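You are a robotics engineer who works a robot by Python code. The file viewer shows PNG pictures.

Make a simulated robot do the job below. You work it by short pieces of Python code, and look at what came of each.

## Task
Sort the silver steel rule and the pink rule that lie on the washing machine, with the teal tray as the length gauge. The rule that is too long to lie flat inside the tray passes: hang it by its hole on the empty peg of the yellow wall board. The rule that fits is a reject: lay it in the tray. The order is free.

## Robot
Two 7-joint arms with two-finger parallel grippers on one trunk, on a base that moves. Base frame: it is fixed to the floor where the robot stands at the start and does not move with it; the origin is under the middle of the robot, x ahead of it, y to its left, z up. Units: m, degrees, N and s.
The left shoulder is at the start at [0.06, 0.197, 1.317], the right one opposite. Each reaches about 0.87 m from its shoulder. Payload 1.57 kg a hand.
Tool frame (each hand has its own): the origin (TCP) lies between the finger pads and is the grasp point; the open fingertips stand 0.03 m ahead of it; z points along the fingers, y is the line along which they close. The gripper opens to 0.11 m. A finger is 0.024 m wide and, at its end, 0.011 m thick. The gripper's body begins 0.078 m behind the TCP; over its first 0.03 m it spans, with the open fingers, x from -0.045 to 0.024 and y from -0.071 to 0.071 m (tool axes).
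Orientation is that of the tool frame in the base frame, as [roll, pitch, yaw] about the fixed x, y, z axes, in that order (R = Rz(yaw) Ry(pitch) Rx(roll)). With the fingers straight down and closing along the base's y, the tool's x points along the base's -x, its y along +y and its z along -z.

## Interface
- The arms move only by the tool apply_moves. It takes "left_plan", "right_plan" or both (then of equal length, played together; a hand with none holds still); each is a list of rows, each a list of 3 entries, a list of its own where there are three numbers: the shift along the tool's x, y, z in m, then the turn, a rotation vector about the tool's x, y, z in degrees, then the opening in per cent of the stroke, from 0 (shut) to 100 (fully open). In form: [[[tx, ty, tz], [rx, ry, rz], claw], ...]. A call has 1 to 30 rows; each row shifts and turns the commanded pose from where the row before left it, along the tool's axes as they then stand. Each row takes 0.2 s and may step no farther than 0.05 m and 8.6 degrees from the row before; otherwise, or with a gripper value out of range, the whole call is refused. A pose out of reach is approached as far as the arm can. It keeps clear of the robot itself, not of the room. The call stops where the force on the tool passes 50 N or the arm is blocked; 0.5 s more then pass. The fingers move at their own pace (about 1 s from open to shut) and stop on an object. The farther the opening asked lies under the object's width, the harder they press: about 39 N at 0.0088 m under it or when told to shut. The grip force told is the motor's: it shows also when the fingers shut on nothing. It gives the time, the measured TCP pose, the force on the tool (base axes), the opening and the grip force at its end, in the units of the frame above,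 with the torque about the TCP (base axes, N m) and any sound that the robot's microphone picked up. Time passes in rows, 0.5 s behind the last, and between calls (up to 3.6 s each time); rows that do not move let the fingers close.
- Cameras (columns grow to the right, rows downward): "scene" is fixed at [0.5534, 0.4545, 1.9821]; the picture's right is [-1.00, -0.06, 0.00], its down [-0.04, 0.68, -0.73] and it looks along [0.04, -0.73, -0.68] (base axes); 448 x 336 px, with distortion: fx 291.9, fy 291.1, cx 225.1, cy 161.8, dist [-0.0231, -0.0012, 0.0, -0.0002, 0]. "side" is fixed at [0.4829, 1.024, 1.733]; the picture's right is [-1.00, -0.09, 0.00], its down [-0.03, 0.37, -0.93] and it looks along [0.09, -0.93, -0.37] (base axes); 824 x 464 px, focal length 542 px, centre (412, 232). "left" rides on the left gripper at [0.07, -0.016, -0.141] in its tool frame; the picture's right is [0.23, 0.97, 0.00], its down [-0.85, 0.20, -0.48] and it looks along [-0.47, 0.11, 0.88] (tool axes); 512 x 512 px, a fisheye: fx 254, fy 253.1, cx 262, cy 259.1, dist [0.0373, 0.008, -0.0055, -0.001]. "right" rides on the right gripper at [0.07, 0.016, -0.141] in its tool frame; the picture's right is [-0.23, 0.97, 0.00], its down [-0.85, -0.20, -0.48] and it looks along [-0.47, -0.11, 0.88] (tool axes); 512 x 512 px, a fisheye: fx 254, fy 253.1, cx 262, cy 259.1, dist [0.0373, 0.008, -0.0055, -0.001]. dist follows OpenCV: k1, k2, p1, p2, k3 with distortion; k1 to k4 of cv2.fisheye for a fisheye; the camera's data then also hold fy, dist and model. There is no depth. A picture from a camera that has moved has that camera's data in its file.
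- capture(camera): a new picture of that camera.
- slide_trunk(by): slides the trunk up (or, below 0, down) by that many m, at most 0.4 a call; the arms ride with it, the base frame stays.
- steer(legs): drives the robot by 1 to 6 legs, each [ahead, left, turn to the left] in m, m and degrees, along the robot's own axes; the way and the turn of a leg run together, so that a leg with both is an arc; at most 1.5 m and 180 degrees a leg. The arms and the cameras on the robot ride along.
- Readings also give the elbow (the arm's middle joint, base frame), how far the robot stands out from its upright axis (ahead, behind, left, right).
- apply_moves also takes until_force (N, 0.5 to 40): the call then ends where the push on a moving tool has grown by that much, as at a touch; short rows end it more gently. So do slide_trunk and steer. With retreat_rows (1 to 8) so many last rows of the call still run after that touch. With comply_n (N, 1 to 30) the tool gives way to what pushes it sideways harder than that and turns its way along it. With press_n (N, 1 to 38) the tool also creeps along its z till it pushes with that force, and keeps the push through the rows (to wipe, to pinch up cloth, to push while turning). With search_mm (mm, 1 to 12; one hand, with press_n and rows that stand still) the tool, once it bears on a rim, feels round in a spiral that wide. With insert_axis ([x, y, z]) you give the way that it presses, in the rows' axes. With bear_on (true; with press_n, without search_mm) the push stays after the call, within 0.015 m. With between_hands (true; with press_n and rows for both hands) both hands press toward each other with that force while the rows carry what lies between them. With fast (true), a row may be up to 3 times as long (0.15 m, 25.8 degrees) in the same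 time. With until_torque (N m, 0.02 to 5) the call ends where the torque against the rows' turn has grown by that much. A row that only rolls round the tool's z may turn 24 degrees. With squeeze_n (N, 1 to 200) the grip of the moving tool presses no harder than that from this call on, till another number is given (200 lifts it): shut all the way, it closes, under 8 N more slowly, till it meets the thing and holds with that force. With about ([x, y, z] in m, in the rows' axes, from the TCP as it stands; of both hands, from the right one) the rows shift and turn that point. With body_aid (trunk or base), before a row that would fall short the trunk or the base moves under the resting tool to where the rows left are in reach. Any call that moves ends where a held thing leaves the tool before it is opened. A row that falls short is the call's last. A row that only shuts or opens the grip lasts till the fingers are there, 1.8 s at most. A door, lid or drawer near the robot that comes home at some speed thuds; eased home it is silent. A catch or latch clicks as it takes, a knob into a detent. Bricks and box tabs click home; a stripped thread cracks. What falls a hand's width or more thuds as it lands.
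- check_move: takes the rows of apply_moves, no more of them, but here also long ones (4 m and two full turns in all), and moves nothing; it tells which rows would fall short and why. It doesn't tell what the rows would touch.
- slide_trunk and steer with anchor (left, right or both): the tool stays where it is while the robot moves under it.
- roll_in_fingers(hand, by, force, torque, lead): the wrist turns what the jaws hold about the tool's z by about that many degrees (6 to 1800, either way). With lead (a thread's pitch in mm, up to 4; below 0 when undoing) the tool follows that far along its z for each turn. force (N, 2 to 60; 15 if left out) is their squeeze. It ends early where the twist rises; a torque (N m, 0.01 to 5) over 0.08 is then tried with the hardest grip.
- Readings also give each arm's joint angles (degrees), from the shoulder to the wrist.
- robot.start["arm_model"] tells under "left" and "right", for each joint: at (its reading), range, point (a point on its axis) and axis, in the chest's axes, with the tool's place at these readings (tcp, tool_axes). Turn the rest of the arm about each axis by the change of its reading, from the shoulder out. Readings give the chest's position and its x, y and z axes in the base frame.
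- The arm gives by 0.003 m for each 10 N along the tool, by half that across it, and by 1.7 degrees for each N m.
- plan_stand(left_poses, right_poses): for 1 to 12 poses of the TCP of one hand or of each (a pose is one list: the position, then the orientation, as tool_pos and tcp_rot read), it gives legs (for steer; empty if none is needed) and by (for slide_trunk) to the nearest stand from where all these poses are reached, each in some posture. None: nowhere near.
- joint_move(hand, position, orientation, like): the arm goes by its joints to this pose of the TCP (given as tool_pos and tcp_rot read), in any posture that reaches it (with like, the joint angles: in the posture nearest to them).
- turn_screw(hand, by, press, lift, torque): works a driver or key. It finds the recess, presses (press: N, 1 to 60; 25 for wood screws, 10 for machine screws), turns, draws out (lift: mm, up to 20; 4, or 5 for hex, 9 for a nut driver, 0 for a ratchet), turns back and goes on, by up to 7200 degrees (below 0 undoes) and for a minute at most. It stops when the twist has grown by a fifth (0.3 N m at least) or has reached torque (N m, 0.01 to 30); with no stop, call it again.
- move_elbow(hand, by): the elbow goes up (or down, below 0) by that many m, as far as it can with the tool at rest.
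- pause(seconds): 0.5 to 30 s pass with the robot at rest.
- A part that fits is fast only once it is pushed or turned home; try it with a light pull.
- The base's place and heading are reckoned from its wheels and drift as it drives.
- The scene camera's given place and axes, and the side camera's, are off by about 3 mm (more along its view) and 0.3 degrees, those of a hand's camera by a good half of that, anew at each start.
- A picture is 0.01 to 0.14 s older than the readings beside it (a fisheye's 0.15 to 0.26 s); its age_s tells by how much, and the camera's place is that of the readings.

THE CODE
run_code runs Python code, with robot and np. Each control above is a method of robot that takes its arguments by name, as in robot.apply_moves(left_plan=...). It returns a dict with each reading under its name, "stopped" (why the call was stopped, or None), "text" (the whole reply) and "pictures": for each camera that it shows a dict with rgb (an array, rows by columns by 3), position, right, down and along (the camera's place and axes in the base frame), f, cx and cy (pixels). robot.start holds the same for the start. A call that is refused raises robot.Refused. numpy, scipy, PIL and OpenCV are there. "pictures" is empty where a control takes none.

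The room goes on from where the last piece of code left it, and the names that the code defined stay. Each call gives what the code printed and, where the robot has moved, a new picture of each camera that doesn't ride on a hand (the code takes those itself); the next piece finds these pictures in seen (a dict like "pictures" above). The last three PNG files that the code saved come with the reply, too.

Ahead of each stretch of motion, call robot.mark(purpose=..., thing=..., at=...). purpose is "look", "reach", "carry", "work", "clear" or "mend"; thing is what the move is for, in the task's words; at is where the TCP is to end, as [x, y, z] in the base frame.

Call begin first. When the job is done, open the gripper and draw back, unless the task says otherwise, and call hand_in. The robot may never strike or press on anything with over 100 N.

Request:
begin()

```text
The code runs in /workdir/runs/start0.
t: 0.0
left_tool_pos: [0.311, -0.01, 1.5451]
left_tcp_rot: [-180.0, 0.0, 180.0]
left_contact_force: [0.1, -0.3, -0.4]
left_moment: [0.03, 0.01, 0.0]
left_finger_gap: 0.1099
left_gripper_force: 0.0
left_joint angles: [-36.8, 4.3, 2.8, 60.4, -0.2, 115.2, 39.5]
left_elbow: [0.1064, 0.1614, 1.6223]
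right_tool_pos: [0.3328, -0.3047, 1.5365]
right_tcp_rot: [179.9, -0.1, -180.0]
right_contact_force: [0.5, -0.4, 0.0]
right_moment: [-0.01, -0.02, 0.04]
right_finger_gap: 0.1102
right_gripper_force: 0.1
right_joint angles: [31.6, -2.8, 9.5, 69.8, 0.5, 113.0, -21.9]
right_elbow: [0.0809, -0.2023, 1.6281]
trunk travel left (down, up): [-0.812, 0.178]
robot x, y, heading: [0.005, 0.0018, -0.2]
stands out: [0.381, 0.29, 0.29, 0.376]
chest position: [0.0014, 0.0002, 1.3161]
chest axes: [[1.0, 0.0, -0.0012], [0.0, 1.0, 0.0009], [0.0012, -0.0009, 1.0]]
at 0 s; pictures: scene, side
```

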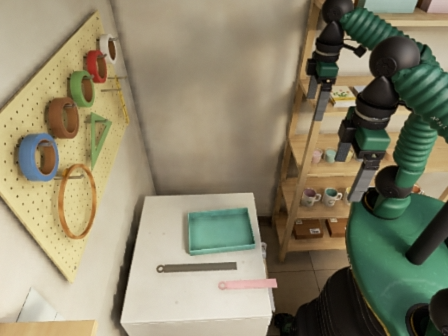

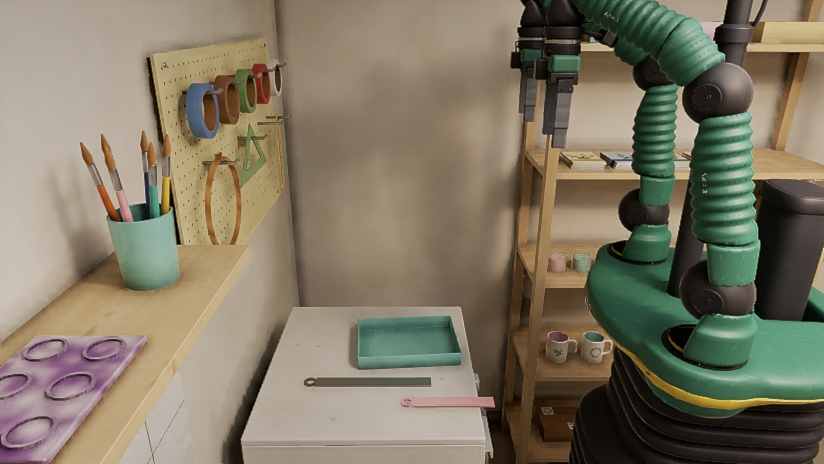

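```python
import numpy as np, cv2
from PIL import Image
print(robot.start.keys())
for k,v in robot.start.items():
    if k not in ('pictures','text'): print(k, v)
P0={}
for c in ['scene','side','left','right']:
    r=robot.capture(camera=c)
    P0[c]=r['pictures'][c]
    print(c,{k:v for k,v in P0[c].items() if k!='rgb'})
Image.fromarray(P0['left']['rgb']).resize((1024,1024),Image.LANCZOS).save('l.png')
Image.fromarray(P0['right']['rgb']).resize((1024,1024),Image.LANCZOS).save('r.png')
Image.fromarray(P0['scene']['rgb']).resize((1344,1008),Image.LANCZOS).save('s.png')
```

```text
dict_keys(['stopped', 'text', 't', 'left_tool_pos', 'left_tcp_rot', 'left_contact_force', 'left_moment', 'left_finger_gap', 'left_gripper_force', 'left_joint angles', 'left_elbow', 'right_tool_pos', 'right_tcp_rot', 'right_contact_force', 'right_moment', 'right_finger_gap', 'right_gripper_force', 'right_joint angles', 'right_elbow', 'trunk travel left (down, up)', 'robot x, y, heading', 'stands out', 'chest position', 'chest axes', 'pictures', 'arm_model'])
stopped None
t 0.0
left_tool_pos [0.311, -0.01, 1.5451]
left_tcp_rot [-180.0, 0.0, 180.0]
left_contact_force [0.1, -0.3, -0.4]
left_moment [0.03, 0.01, 0.0]
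left_finger_gap 0.1099
left_gripper_force 0.0
left_joint angles [-36.8, 4.3, 2.8, 60.4, -0.2, 115.2, 39.5]
left_elbow [0.1064, 0.1614, 1.6223]
right_tool_pos [0.3328, -0.3047, 1.5365]
right_tcp_rot [179.9, -0.1, -180.0]
right_contact_force [0.5, -0.4, 0.0]
right_moment [-0.01, -0.02, 0.04]
right_finger_gap 0.1102
right_gripper_force 0.1
right_joint angles [31.6, -2.8, 9.5, 69.8, 0.5, 113.0, -21.9]
right_elbow [0.0809, -0.2023, 1.6281]
trunk travel left (down, up) [-0.812, 0.178]
robot x, y, heading [0.005, 0.0018, -0.2]
stands out [0.381, 0.29, 0.29, 0.376]
chest position [0.0014, 0.0002, 1.3161]
chest axes [[1.0, 0.0, -0.0012], [0.0, 1.0, 0.0009], [0.0012, -0.0009, 1.0]]
arm_model {'left': {'at': [-36.81, 4.34, 2.77, 60.37, -0.23, 115.16, 39.47], 'range': [[-129.0, 129.0], [-18.0, 155.0], [-147.0, 147.0], [2.0, 147.0], [-164.0, 164.0], [-115.0, 115.0], [-172.0, 172.0]], 'point': [[0.0586, 0.1983, -0.0991], [0.0585, 0.1983, 0.0009], [0.064, 0.1942, 0.0938], [0.1042, 0.162, 0.308], [0.1616, 0.1149, 0.3825], [0.3083, -0.006, 0.4726], [0.3085, -0.0062, 0.4026]], 'axis': [[-0.0012, 0.0009, 1.0], [0.5992, 0.8006, 0.0], [-0.0595, 0.0445, -0.9972], [0.6371, 0.7708, -0.0036], [-0.6974, 0.5745, -0.4285], [0.6357, 0.7719, 0.0001], [-0.0029, 0.0023, 1.0]], 'slides': [False, False, False, False, False, False, False], 'tcp': [0.309, -0.0065, 0.2296], 'tool_axes': [[-1.0, 0.0, -0.0029], [0.0, 1.0, -0.0023], [0.0029, -0.0023, -1.0]]}, 'right': {'at': [31.58, -2.82, 9.51, 69.77, 0.52, 113.01, -21.88], 'range': [[-129.0, 129.0], [-18.0, 155.0], [-147.0, 147.0], [2.0, 147.0], [-164.0, 164.0], [-115.0, 115.0], [-172.0, 172.0]], 'point': [[0.0586, -0.1961, -0.0988], [0.0585, -0.196, 0.0012], [0.0544, -0.1936, 0.0943], [0.0779, -0.2011, 0.3132], [0.1496, -0.2295, 0.3847], [0.3292, -0.3016, 0.4672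], [0.3293, -0.3016, 0.3972]], 'axis': [[0.0012, -0.0009, -1.0], [0.5237, 0.8519, -0.0001], [-0.0431, 0.0267, 0.9987], [0.3758, 0.9266, -0.0085], [0.8536, -0.3426, 0.3923], [0.3726, 0.928, -0.0002], [0.0013, -0.0008, -1.0]], 'slides': [False, False, False, False, False, False, False], 'tcp': [0.3295, -0.3018, 0.2242], 'tool_axes': [[-1.0, 0.0, -0.0013], [0.0, 1.0, -0.0008], [0.0013, -0.0008, -1.0]]}}
scene {'position': array([0.5534, 0.4545, 1.9821]), 'right': array([-0.9985, -0.0552,  0.    ]), 'down': array([-0.0377,  0.6807, -0.7316]), 'along': array([ 0.0404, -0.7305, -0.6817]), 'f': 291.9, 'cx': 225.1, 'cy': 161.8, 'fy': 291.1, 'dist': array([-0.0231, -0.0012,  0.    , -0.0002,  0.    ]), 'model': 'radial', 'age_s': 0.04}
side {'position': array([0.4829, 1.024 , 1.733 ]), 'right': array([-0.9956, -0.0941,  0.    ]), 'down': array([-0.0347,  0.3666, -0.9297]), 'along': array([ 0.0875, -0.9256, -0.3683]), 'f': 542.5, 'cx': 412.0, 'cy': 232.0, 'age_s': 0.077}
left {'position': array([ 0.2426, -0.027 ,  1.6856]), 'right': array([-2.264e-01,  9.741e-01, -4.000e-04]), 'down': array([0.8556, 0.199 , 0.478 ]), 'along': array([ 0.4657,  0.1078, -0.8784]), 'f': 254.0, 'cx': 262.0, 'cy': 259.1, 'fy': 253.1, 'dist': array([ 0.0373,  0.008 , -0.0055, -0.001 ]), 'model': 'fisheye', 'age_s': 0.236}
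right {'position': array([ 0.2632, -0.2876,  1.6799]), 'right': array([0.226 , 0.9741, 0.0024]), 'down': array([ 0.8565, -0.2   ,  0.4757]), 'along': array([ 0.4639, -0.1055, -0.8796]), 'f': 254.0, 'cx': 262.0, 'cy': 259.1, 'fy': 253.1, 'dist': array([ 0.0373,  0.008 , -0.0055, -0.001 ]), 'model': 'fisheye', 'age_s': 0.23}
at 0 s; pictures: l.png, r.png, s.png
```

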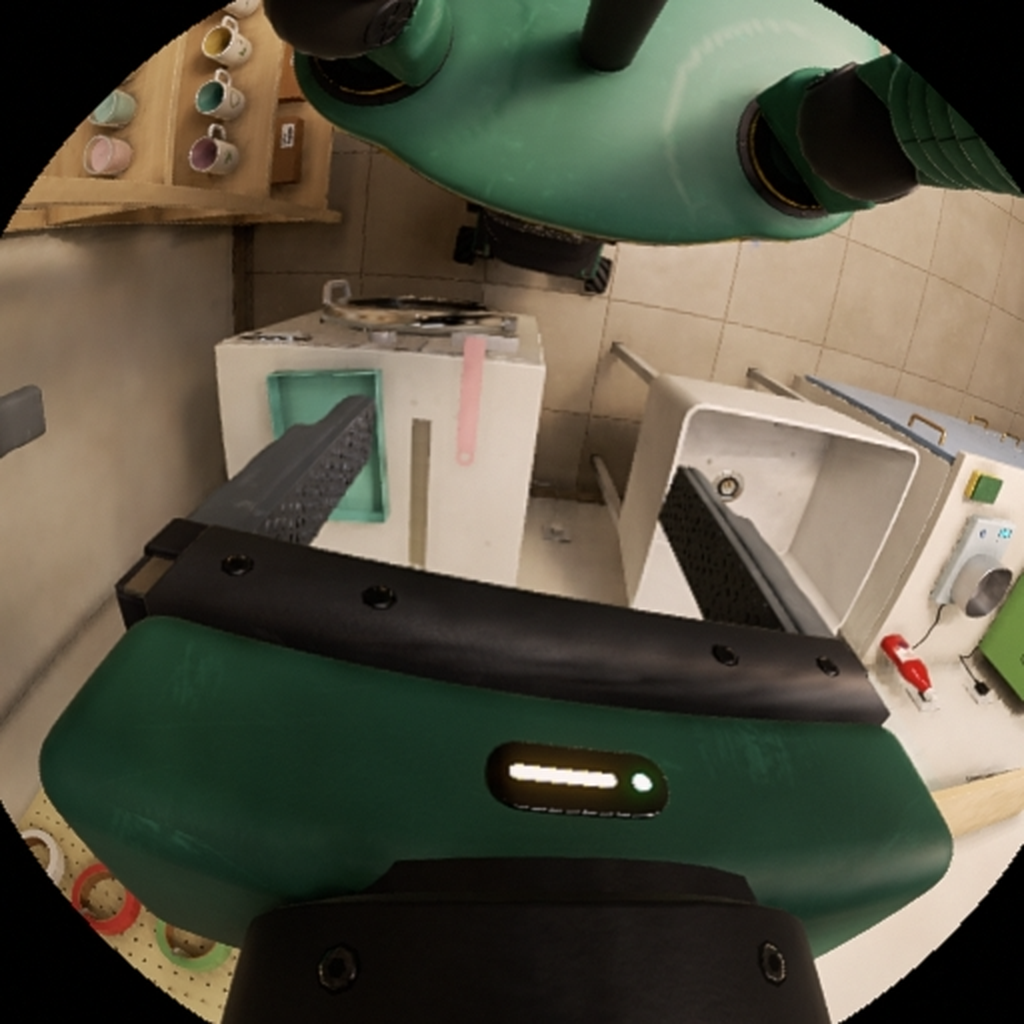

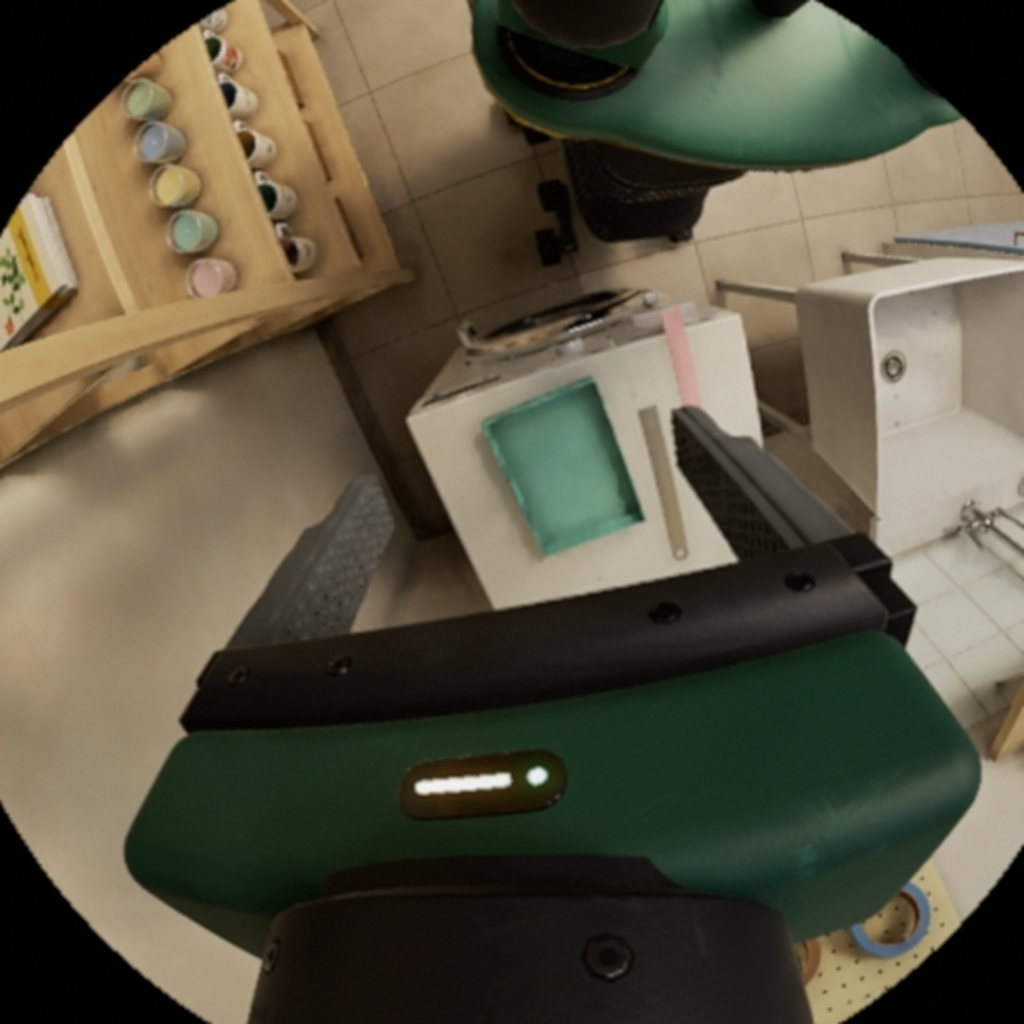

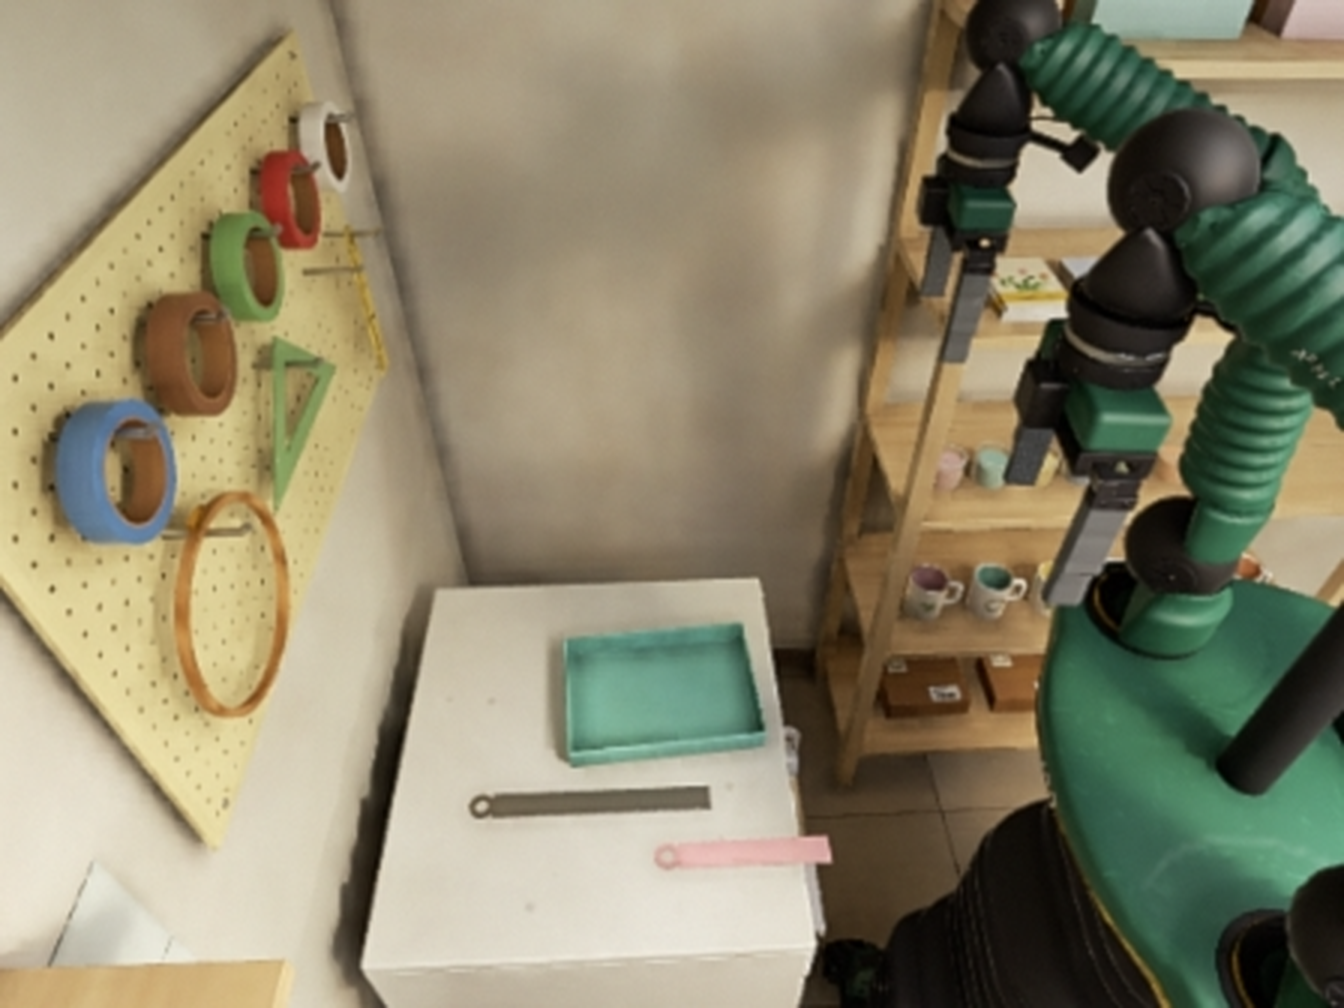

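```python
from scipy.spatial.transform import Rotation as Rot
from scipy.optimize import least_squares
from PIL import ImageDraw
np.set_printoptions(precision=4,suppress=True)
def Kof(p): return np.array([[p['f'],0,p['cx']],[0,p.get('fy',p['f']),p['cy']],[0,0,1.]])
def Rof(p):
    M=np.array([p['right'],p['down'],p['along']],float).T
    u,s,vt=np.linalg.svd(M); return u@vt
def ray(p,uv):
    uv=np.array(uv,float).reshape(1,1,2)
    if p.get('model')=='fisheye':
        x=(uv[0,0,0]-p['cx'])/p['f']; y=(uv[0,0,1]-p['cy'])/p['fy']; td=np.hypot(x,y); k=p['dist']; t=td
        for _ in range(30):
            f=t*(1+k[0]*t**2+k[1]*t**4+k[2]*t**6+k[3]*t**8)-td
            t-=f/(1+3*k[0]*t**2+5*k[1]*t**4+7*k[2]*t**6+9*k[3]*t**8)
        d=np.array([np.sin(t)*x/max(td,1e-9),np.sin(t)*y/max(td,1e-9),np.cos(t)])
    else:
        n=cv2.undistortPoints(uv,Kof(p),np.array(p.get('dist',np.zeros(5)),float))[0,0]
        d=np.array([n[0],n[1],1.]); d/=np.linalg.norm(d)
    return np.array(p['position'],float),Rof(p)@d
def proj(p,X):
    X=np.atleast_2d(np.array(X,float)); c=(X-p['position'])@Rof(p)
    if p.get('model')=='fisheye':
        r=np.hypot(c[:,0],c[:,1]); t=np.arctan2(r,c[:,2]); k=p['dist']
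        td=t*(1+k[0]*t**2+k[1]*t**4+k[2]*t**6+k[3]*t**8)
        o=np.c_[p['f']*td*c[:,0]/np.maximum(r,1e-9)+p['cx'],p['fy']*td*c[:,1]/np.maximum(r,1e-9)+p['cy']]
    else:
        o=cv2.projectPoints(c,np.zeros(3),np.zeros(3),Kof(p),np.array(p.get('dist',np.zeros(5)),float))[0][:,0]
    return o if len(o)>1 else o[0]
def onz(p,uv,z):
    o,d=ray(p,uv); return o+d*(z-o[2])/d[2]
def tri(obs):
    A=np.zeros((3,3));b=np.zeros(3)
    for p,uv in obs:
        o,d=ray(p,uv);M=np.eye(3)-np.outer(d,d);A+=M;b+=M@o
    X=np.linalg.solve(A,b)
    X=least_squares(lambda X:np.concatenate([proj(p,X)-uv for p,uv in obs]),X).x
    return X,[np.round(proj(p,X)-uv,1) for p,uv in obs]
def crop(p,box,s,name,marks=(),grid=10,gain=1.0):
    x0,y0,x1,y1=box
    a=p['rgb'] if isinstance(p,dict) else p
    a=np.clip(a.astype(float)*gain,0,255).astype(np.uint8)
    im=Image.fromarray(a).crop(box).resize(((x1-x0)*s,(y1-y0)*s),Image.BICUBIC)
    d=ImageDraw.Draw(im)
    for x in range((x0//grid+1)*grid,x1,grid):
        X=(x-x0+.5)*s; d.line([X,0,X,8],fill=(255,0,0)); d.text((X+2,8),str(x),fill=(255,0,0))
    for y in range((y0//grid+1)*grid,y1,grid):
        Y=(y-y0+.5)*s; d.line([0,Y,8,Y],fill=(255,0,0)); d.text((10,Y-5),str(y),fill=(255,0,0))
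    for m in marks:
        X=(m[0]-x0+.5)*s;Y=(m[1]-y0+.5)*s
        d.line([X-5,Y,X+5,Y],fill=(0,0,255));d.line([X,Y-5,X,Y+5],fill=(0,0,255))
    im.save(name)
crop(P0['side'],(230,290,510,464),5,'a.png',grid=20)
crop(P0['scene'],(110,180,290,336),7,'b.png')
crop(P0['side'],(140,20,310,260),5,'c.png',grid=20)
```

```text
at 0 s; pictures: a.png, b.png, c.png
```

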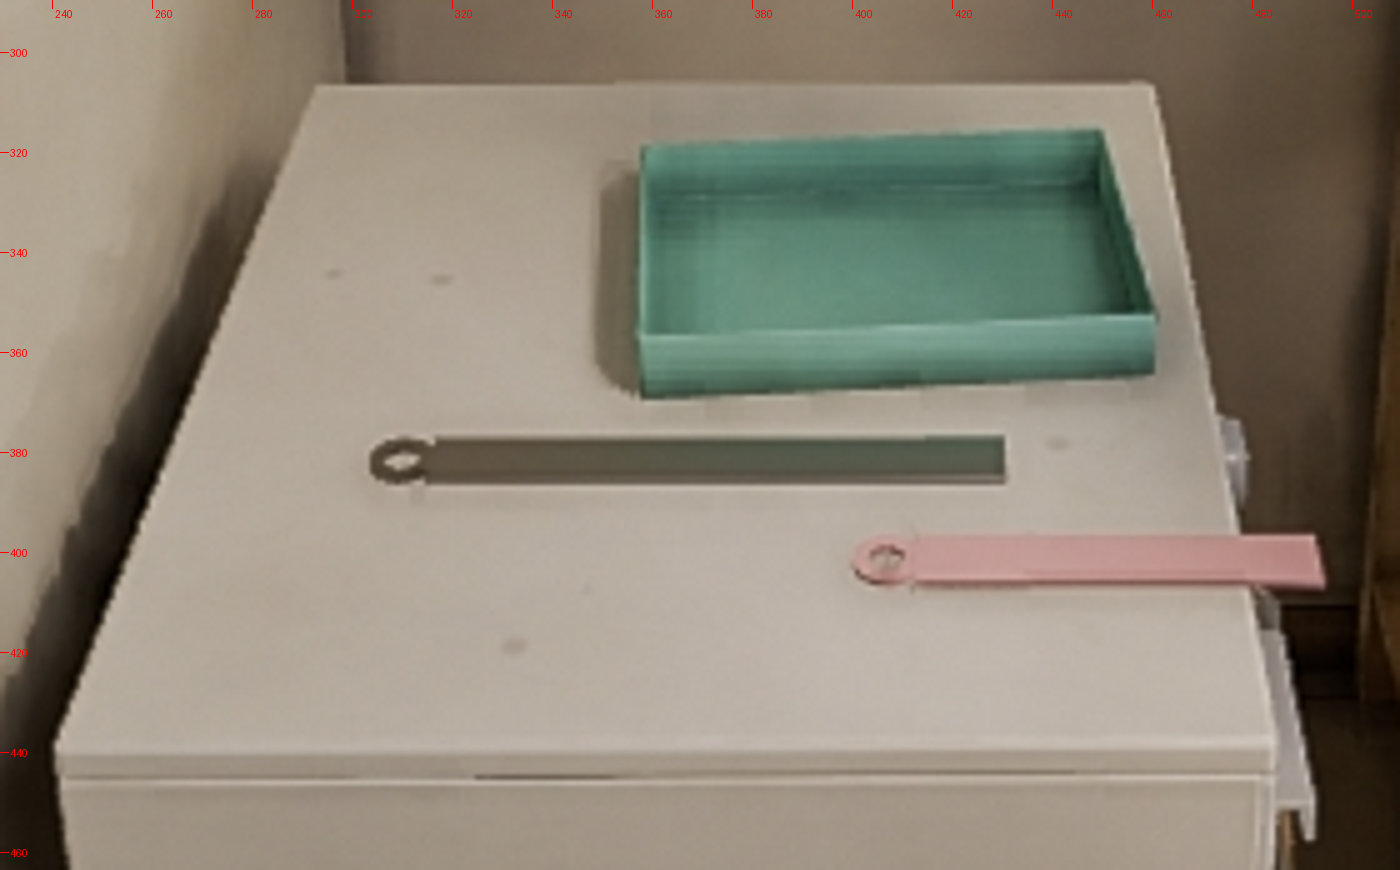

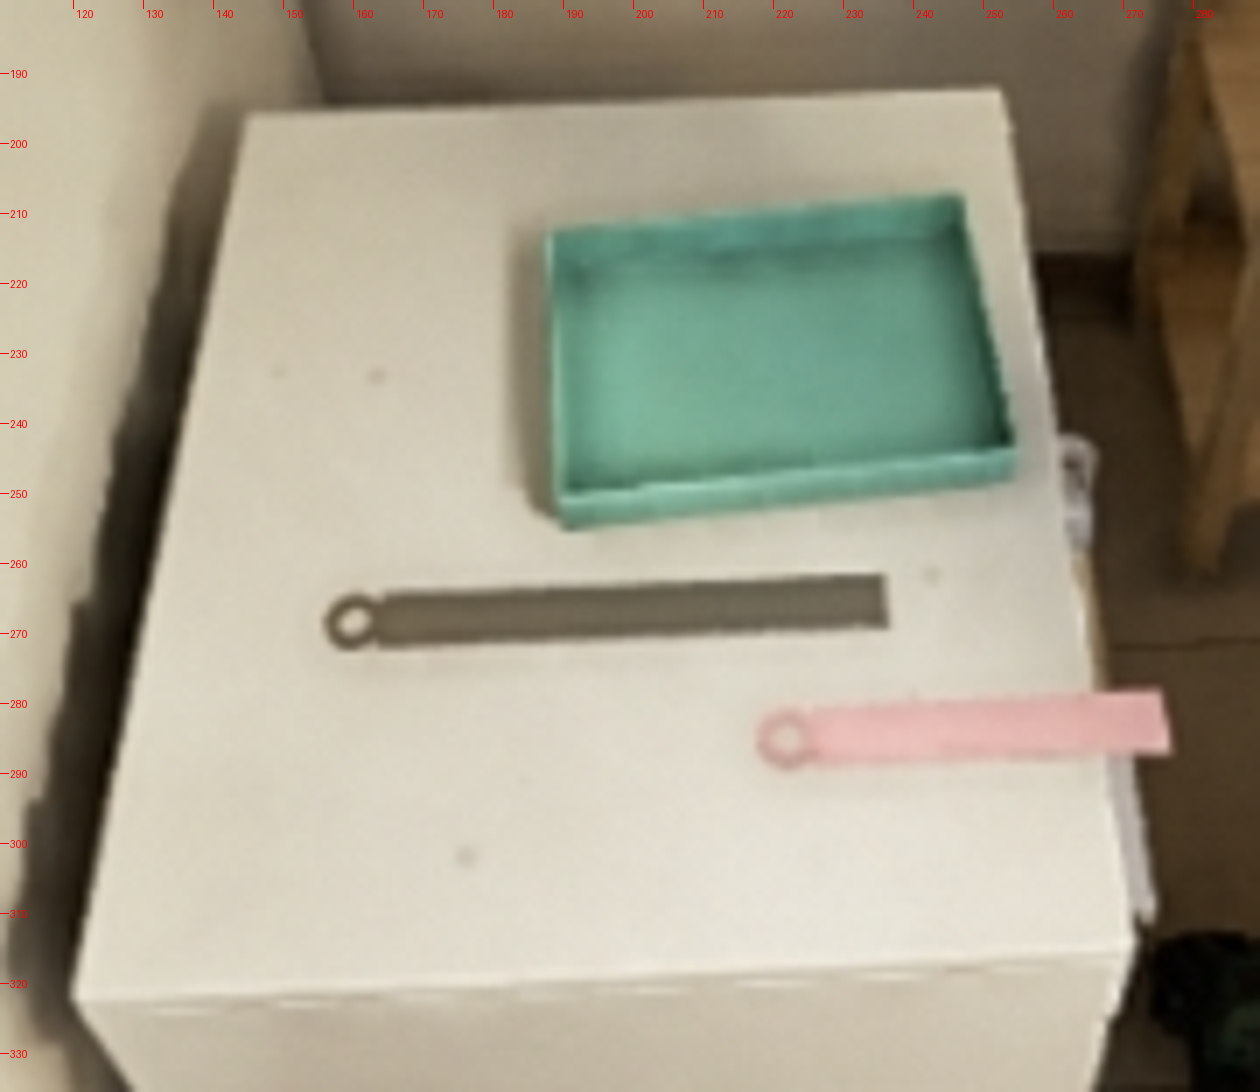

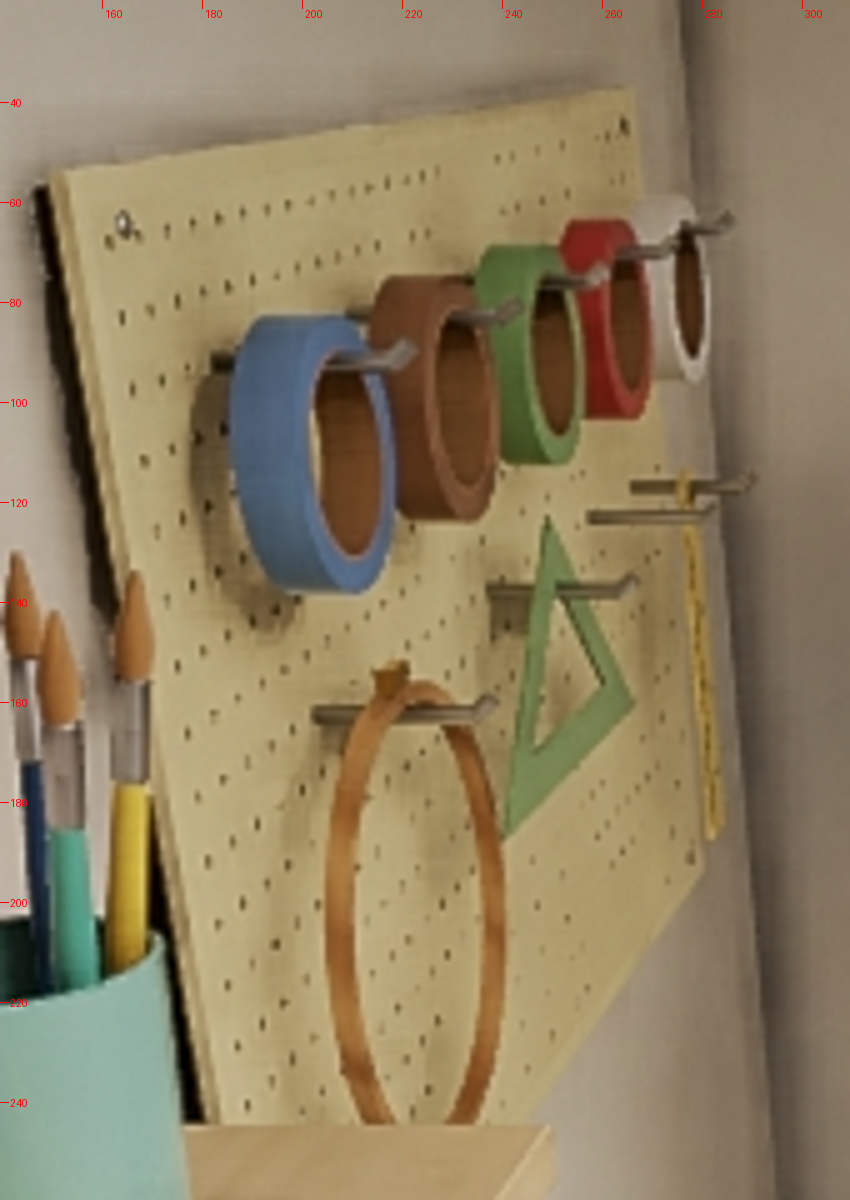

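```python
crop(P0['left'],(100,130,290,310),6,'a.png')
crop(P0['right'],(195,135,395,315),6,'b.png')
crop(P0['scene'],(70,20,150,180),7,'c.png')
```

```text
at 0 s; pictures: a.png, b.png, c.png
```

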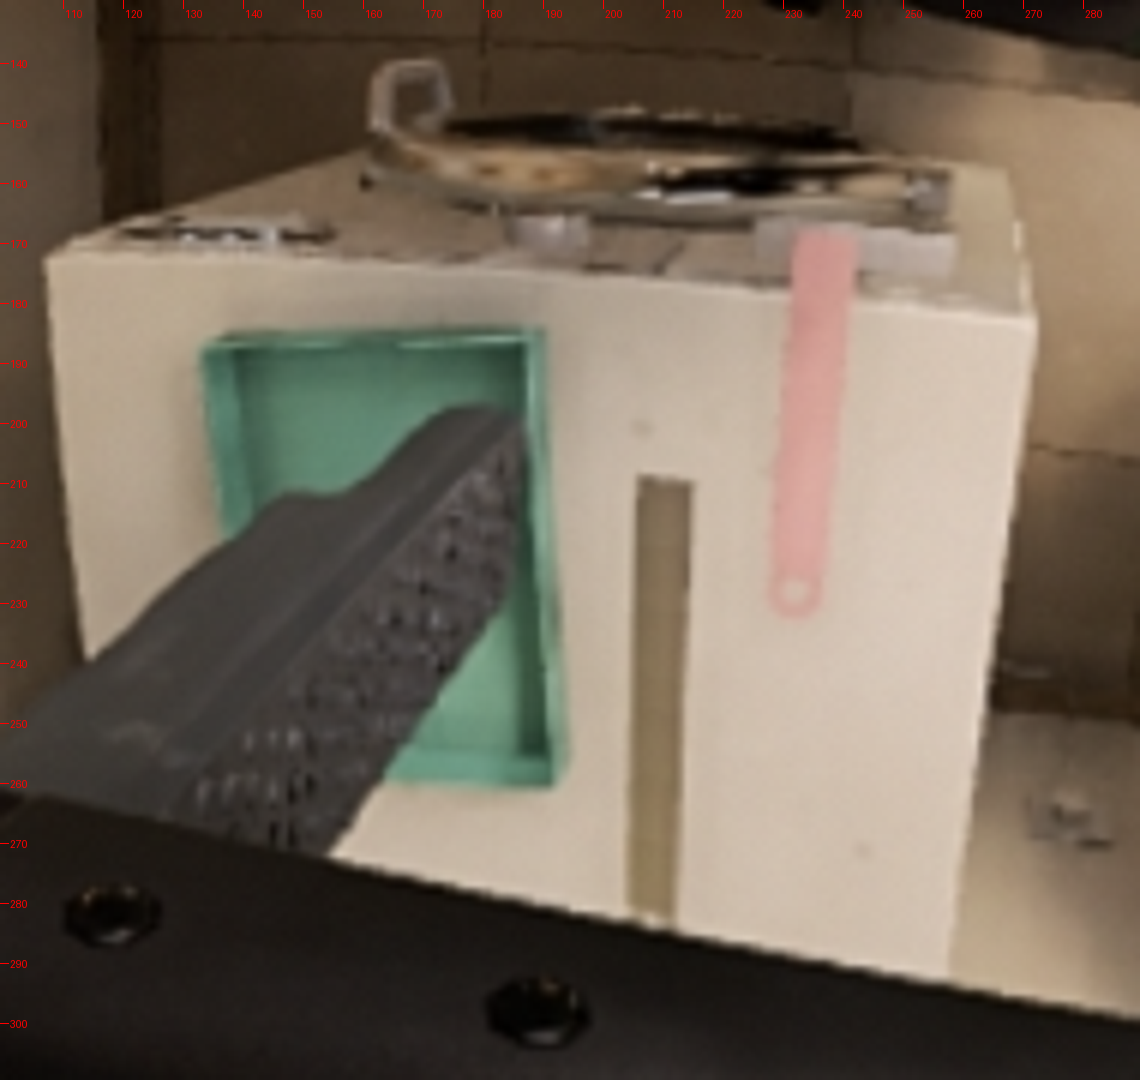

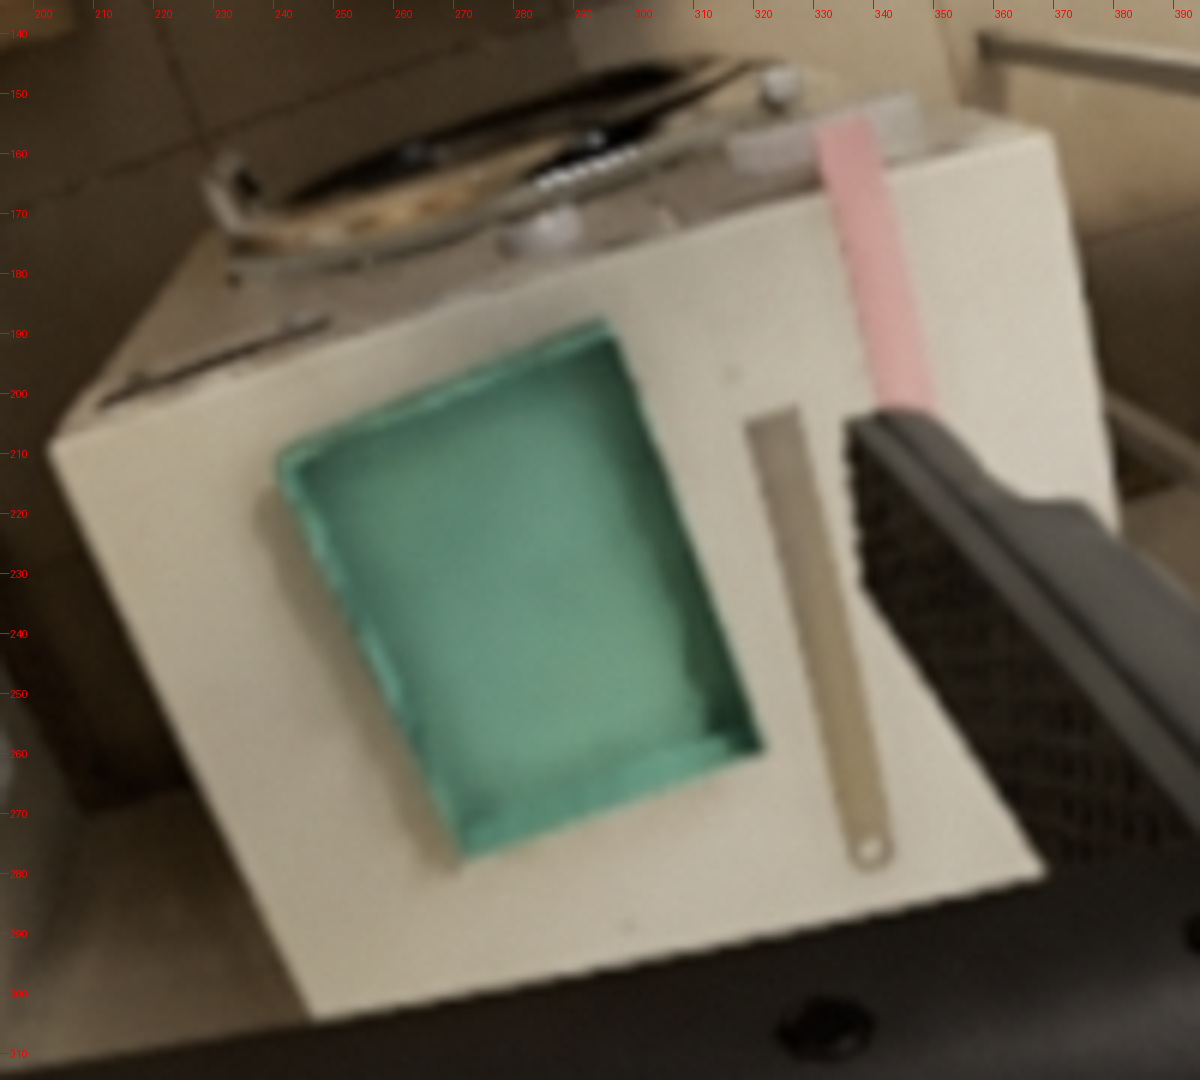

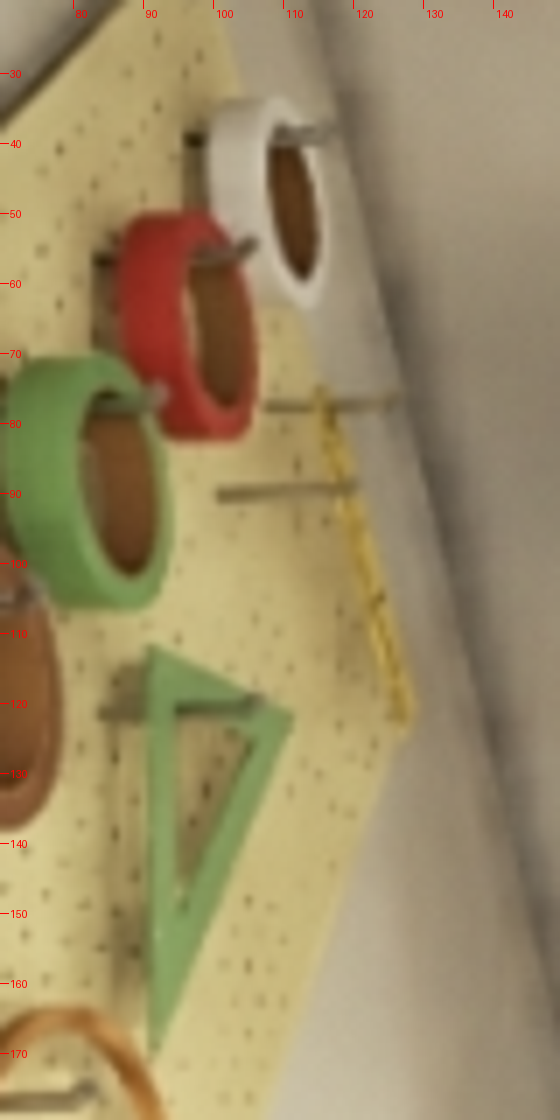

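```python
def cv(x,y,x0,y0,s): return np.array([x0+x/s-.5,y0+y/s-.5])
sd=lambda x,y:('side',cv(x,y,230,290,5))
sc=lambda x,y:('scene',cv(x,y,110,180,7))
lf=lambda x,y:('left',cv(x,y,100,130,6))
rt=lambda x,y:('right',cv(x,y,195,135,6))
sd2=lambda x,y:('side',cv(x,y,140,20,5))
sc2=lambda x,y:('scene',cv(x,y,70,20,7))
sc3=lambda x,y:('scene',cv(x,y,0,0,3))
OBS={
'm_fr':[sd(1153,83),sc(1002,89),lf(46,257),rt(47,447)],
'm_br':[sd(316,85),sc(246,114),rt(313,1022)],
'm_fl':[sd(1274,741),sc(1136,945),lf(1036,319),rt(1051,136)],
'm_bl':[sd(54,745),sc(72,997)],
't_fr':[sd(1103,128),sc(963,193),lf(201,347),rt(275,460)],
't_br':[sd(641,146),sc(547,232),rt(462,862)],
't_fl':[sd(1155,314),sc(1016,447),lf(531,336),rt(610,330)],
't_bl':[sd(638,336),sc(556,497),lf(555,787),rt(767,752)],
's_r':[sd(1005,435),sc(885,574),lf(638,474),rt(744,424)],
's_l':[sd(1006,484),sc(889,627),lf(694,480),rt(799,404)],
's_h':[sd(402,461),sc(353,622),rt(870,849)],
'p_r':[sd(1315,535),sc(1161,690),lf(795,232),rt(813,130)],
'p_l':[sd(1326,585),sc(1172,752),lf(856,236),rt(868,116)],
'p_h':[sd(886,558),sc(787,739),lf(795,591)],
'spot1':[sd(1058,443),sc(932,574),lf(642,428),rt(733,373)],
'spot2':[sd(514,646),sc(466,856),lf(863,850)],
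'spot3':[sd(441,280),sc(377,376),rt(628,926)],
'peg_b':[sd2(589,517),sc2(218,495)],
'peg_t':[sd2(716,508),sc2(357,483)],
'peg4_b':[sd2(631,487),sc2(264,407)],
'peg4_t':[sd2(755,478),sc2(401,397)],
'peg2_b':[sd2(489,592),sc2(99,712)],
'peg2_t':[sd2(635,579),sc2(262,699)],
'b_tr':[sd2(635,89),sc3(293,31)],
'b_br':[sd2(704,869),sc3(385,380)],
'tri_t':[sd2(547,514),sc2(151,644)],
'tri_r':[sd2(635,703),sc2(295,716)],
'tri_b':[sd2(505,839),sc2(152,1064)],
}
for k,v in OBS.items():
    print(k,*tri([(P0[c],uv) for c,uv in v]))
def adj(p,x):
    q=dict(p);R=Rot.from_rotvec(x[3:]).as_matrix()@Rof(p)
    q['position']=np.array(p['position'])+x[:3];q['right'],q['down'],q['along']=R.T;return q
cams=['scene','side','left','right'];keys=list(OBS)
X0=np.array([tri([(P0[c],uv) for c,uv in OBS[k]])[0] for k in keys])
def res(x):
    Q={c:adj(P0[c],x[6*i:6*i+6]) for i,c in enumerate(cams)};X=x[25:].reshape(-1,3);r=[]
    for i,c in enumerate(cams):
        f=1 if i<2 else .6
        r+=list(x[6*i:6*i+3]/(.003*f))+list(x[6*i+3:6*i+6]/np.radians(.25*f))
    for k,Xk in zip(keys,X):
        for c,uv in OBS[k]: r+=list((proj(Q[c],Xk)-uv)/.4)
        if k[:2] in('m_','sp'): r.append((Xk[2]-x[24])/.0005)
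        if k[:2] in('s_','p_'): r.append((Xk[2]-x[24]-.002)/.001)
    return np.array(r)
s=least_squares(res,np.r_[np.zeros(24),.85,X0.ravel()])
print(s.cost,s.x[:24].reshape(4,6),s.x[24])
PT=dict(zip(keys,s.x[25:].reshape(-1,3)));CORR={c:s.x[6*i:6*i+6] for i,c in enumerate(cams)}
for k in PT: print(k,PT[k])
```

```text
m_fr [ 0.4669 -0.5446  0.851 ] [array([1.9, 0.9]), array([ 0. , -1.1]), array([0.7, 0.9]), array([-0.2,  1.4])]
m_br [ 1.0154 -0.5292  0.804 ] [array([5.2, 7.4]), array([ 3.5, -1. ]), array([ 0.6, 14.2])]
m_fl [0.4064 0.0471 0.8499] [array([2.3, 0.8]), array([-0.6, -1.5]), array([0.5, 2.7]), array([-0.7,  0.5])]
m_bl [0.9507 0.1131 0.8629] [array([0.5, 0.1]), array([-0.9, -0.1])]
t_fr [ 0.4962 -0.4135  0.8916] [array([2.2, 1.1]), array([ 0.3, -1. ]), array([0.8, 1.2]), array([-0.5,  1.8])]
t_br [ 0.7735 -0.3662  0.8908] [array([1.3, 1.3]), array([-0.2, -1.1]), array([0.5, 1.7])]
t_fl [ 0.4631 -0.2221  0.8898] [array([2.3, 1.3]), array([ 0.5, -1.1]), array([-0.1,  2.5]), array([-0.3,  0.9])]
t_bl [ 0.7376 -0.1741  0.8898] [array([1.9, 1.7]), array([ 0.3, -1.3]), array([0.7, 2.2]), array([-0.6,  1.4])]
s_r [ 0.5407 -0.1548  0.8558] [array([1.9, 1.3]), array([ 0.3, -1.6]), array([0.6, 2.3]), array([-0.6,  0.9])]
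s_l [ 0.538  -0.1218  0.8511] [array([2., 1.]), array([ 0.1, -1.1]), array([0.9, 2. ]), array([-0.8,  1.3])]
s_h [ 0.8513 -0.1039  0.8558] [array([1.1, 1.2]), array([-0.1, -1. ]), array([0.6, 1.9])]
p_r [ 0.383  -0.0912  0.8558] [array([1.8, 0.7]), array([-0.1, -1.6]), array([0.9, 1.7]), array([-0.6,  1. ])]
p_l [ 0.3794 -0.0582  0.8523] [array([1.7, 0.8]), array([-0.3, -1.9]), array([1. , 1.9]), array([-0.6,  0.5])]
p_h [ 0.5942 -0.054   0.8537] [array([1.5, 1.4]), array([-0.1, -2. ]), array([0.2, 2.3])]
spot1 [ 0.5126 -0.1567  0.852 ] [array([2.1, 1.1]), array([ 0.3, -1.2]), array([0.8, 2. ]), array([-0.7,  1.4])]
spot2 [0.7637 0.0202 0.8499] [array([1.2, 1.3]), array([-0.2, -1.6]), array([0.2, 2.3])]
spot3 [ 0.874  -0.2723  0.853 ] [array([1.2, 1.2]), array([-0.3, -0.8]), array([0.4, 1.7])]
peg_b [ 1.0616 -0.4694  1.4539] [array([0.8, 0.3]), array([-1.1, -0.1])]
peg_t [ 0.989  -0.4757  1.4591] [array([0.9, 0.2]), array([-1.2, -0.1])]
peg4_b [ 1.0713 -0.5656  1.4545] [array([0.7, 0.2]), array([-0.9, -0.1])]
peg4_t [ 0.9949 -0.5692  1.4603] [array([1. , 0.2]), array([-1.3, -0.1])]
peg2_b [ 1.0438 -0.2782  1.4514] [array([0.6, 0.2]), array([-0.7, -0.1])]
peg2_t [ 0.9686 -0.282   1.4585] [array([0.8, 0.2]), array([-1. , -0.1])]
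b_tr [ 1.0762 -0.6489  1.6764] [array([0.5, 0.2]), array([-0.6, -0.1])]
b_br [ 1.054  -0.5845  1.2095] [array([1. , 0.2]), array([-1.4, -0.1])]
tri_t [ 1.0071 -0.275   1.4912] [array([1. , 0.3]), array([-1.2, -0.2])]
tri_r [ 1.0194 -0.399   1.365 ] [array([0.7, 0.2]), array([-0.9, -0.1])]
tri_b [ 0.9914 -0.1413  1.3656] [array([0.5, 0.2]), array([-0.7, -0.1])]
802.1488741351238 [[ 0.0044 -0.0038 -0.0061 -0.0021 -0.0006 -0.0047]
 [ 0.0076  0.0006 -0.0077  0.002   0.0022 -0.0073]
 [ 0.0026  0.0009  0.0003  0.0014 -0.0039 -0.0006]
 [-0.0069  0.0003  0.0047 -0.0143 -0.0147  0.0173]] 0.839666603465166
m_fr [ 0.4714 -0.5537  0.8396]
m_br [ 0.9999 -0.5025  0.8373]
m_fl [0.4081 0.0458 0.8395]
m_bl [0.9576 0.099  0.8397]
t_fr [ 0.5005 -0.4199  0.8806]
t_br [ 0.7759 -0.3687  0.8851]
t_fl [ 0.4662 -0.2257  0.8789]
t_bl [ 0.7403 -0.1743  0.8849]
s_r [ 0.5442 -0.1581  0.8434]
s_l [ 0.5409 -0.1237  0.8417]
s_h [ 0.854  -0.108   0.8442]
p_r [ 0.3849 -0.0944  0.8423]
p_l [ 0.3811 -0.0605  0.841 ]
p_h [ 0.5963 -0.0561  0.8428]
spot1 [ 0.5159 -0.16    0.8399]
spot2 [0.7659 0.0177 0.8399]
spot3 [ 0.8779 -0.2782  0.8404]
peg_b [ 1.0693 -0.497   1.438 ]
peg_t [ 0.9957 -0.5037  1.4431]
peg4_b [ 1.0794 -0.597   1.4379]
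peg4_t [ 1.0017 -0.601   1.4438]
peg2_b [ 1.0511 -0.2994  1.4366]
peg2_t [ 0.9749 -0.3033  1.4437]
b_tr [ 1.0862 -0.6868  1.6637]
b_br [ 1.0608 -0.6154  1.1885]
tri_t [ 1.0141 -0.2962  1.4769]
tri_r [ 1.0261 -0.4238  1.348 ]
tri_b [ 0.9978 -0.1585  1.3503]
at 0 s; pictures: none, as the robot has not moved
```

```python
OBS['m_br']=OBS['m_br'][:2]
s=least_squares(res,np.r_[np.zeros(24),.85,X0.ravel()])
print(s.cost,s.x[:24].reshape(4,6),s.x[24])
PT=dict(zip(keys,s.x[25:].reshape(-1,3)));CORR={c:s.x[6*i:6*i+6] for i,c in enumerate(cams)}
C=np.linalg.inv(s.jac.T@s.jac);sdv=np.sqrt(np.diag(C))
for i,k in enumerate(PT): print(k,PT[k],sdv[25+3*i:28+3*i])
def dd(a,b):
    v=PT[b]-PT[a];print(a,b,round(np.linalg.norm(v),4),round(np.degrees(np.arctan2(v[1],v[0])),2))
for a,b in [('m_fr','m_fl'),('m_fl','m_bl'),('m_fr','m_br'),('t_fr','t_br'),('t_fl','t_bl'),('t_fr','t_fl'),('t_br','t_bl'),('s_r','s_l'),('p_r','p_l'),('peg_t','peg_b'),('peg4_b','peg2_b')]: dd(a,b)
PT['s_e']=(PT['s_r']+PT['s_l'])/2;PT['p_e']=(PT['p_r']+PT['p_l'])/2
dd('s_e','s_h');dd('p_e','p_h')
crop(P0['side'],(490,0,620,170),6,'a.png')
crop(P0['side'],(455,360,505,464),10,'b.png')
crop(P0['side'],(245,100,305,150),16,'c.png')
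```

```text
33.13052145523383 [[-0.0004 -0.0021 -0.0022 -0.0017  0.0017 -0.0005]
 [-0.0015  0.0011 -0.002   0.0027  0.0037 -0.0025]
 [ 0.001   0.0017  0.001   0.0037 -0.002  -0.0019]
 [-0.0003 -0.0014  0.0005 -0.0026 -0.0004  0.0021]] 0.8466871191138926
m_fr [ 0.4649 -0.5459  0.8466] [0.0022 0.0032 0.0035]
m_br [ 1.0095 -0.4882  0.8467] [0.0034 0.0038 0.0035]
m_fl [0.4034 0.0483 0.8465] [0.0019 0.0019 0.0034]
m_bl [0.9503 0.1046 0.8467] [0.0029 0.0022 0.0035]
t_fr [ 0.4945 -0.4147  0.8864] [0.0021 0.0029 0.004 ]
t_br [ 0.7703 -0.3691  0.8847] [0.0027 0.0029 0.0039]
t_fl [ 0.461  -0.2222  0.885 ] [0.002  0.0022 0.0037]
t_bl [ 0.7351 -0.1738  0.8864] [0.0024 0.0023 0.0035]
s_r [ 0.5386 -0.1552  0.8497] [0.0021 0.0022 0.0035]
s_l [ 0.5353 -0.121   0.848 ] [0.002  0.0021 0.0035]
s_h [ 0.8479 -0.1065  0.8487] [0.0027 0.0024 0.0035]
p_r [ 0.3804 -0.0911  0.8495] [0.0019 0.002  0.0035]
p_l [ 0.3766 -0.0574  0.8482] [0.0019 0.002  0.0035]
p_h [ 0.5907 -0.0527  0.8494] [0.0021 0.0021 0.0035]
spot1 [ 0.5103 -0.1567  0.8468] [0.002  0.0021 0.0035]
spot2 [0.7596 0.0216 0.8467] [0.0024 0.0021 0.0034]
spot3 [ 0.8705 -0.2748  0.8467] [0.0029 0.0027 0.0035]
peg_b [ 1.0653 -0.4892  1.4425] [0.0044 0.0075 0.0034]
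peg_t [ 0.9919 -0.4963  1.4478] [0.004  0.0075 0.0033]
peg4_b [ 1.0757 -0.5888  1.4424] [0.0048 0.0088 0.0036]
peg4_t [ 0.9984 -0.5932  1.4483] [0.0043 0.0087 0.0035]
peg2_b [ 1.0463 -0.2924  1.4412] [0.0038 0.0054 0.003 ]
peg2_t [ 0.9704 -0.2967  1.4484] [0.0035 0.0054 0.003 ]
b_tr [ 1.083  -0.6773  1.6675] [0.0056 0.0117 0.0028]
b_br [ 1.0572 -0.6078  1.1934] [0.0045 0.0083 0.0047]
tri_t [ 1.0094 -0.2893  1.4816] [0.0037 0.0055 0.0029]
tri_r [ 1.0219 -0.4167  1.3528] [0.0039 0.0064 0.0035]
tri_b [ 0.9926 -0.1526  1.3552] [0.0032 0.0041 0.003 ]
m_fr m_fl 0.5974 95.91
m_fl m_bl 0.5498 5.88
m_fr m_br 0.5477 6.04
t_fr t_br 0.2796 9.4
t_fl t_bl 0.2783 10.02
t_fr t_fl 0.1954 99.86
t_br t_bl 0.1984 100.22
s_r s_l 0.0344 95.45
p_r p_l 0.034 96.36
peg_t peg_b 0.0739 5.5
peg4_b peg2_b 0.2978 95.67
s_e s_h 0.3125 5.8
p_e p_h 0.2133 5.79
at 0 s; pictures: a.png, b.png, c.png
```

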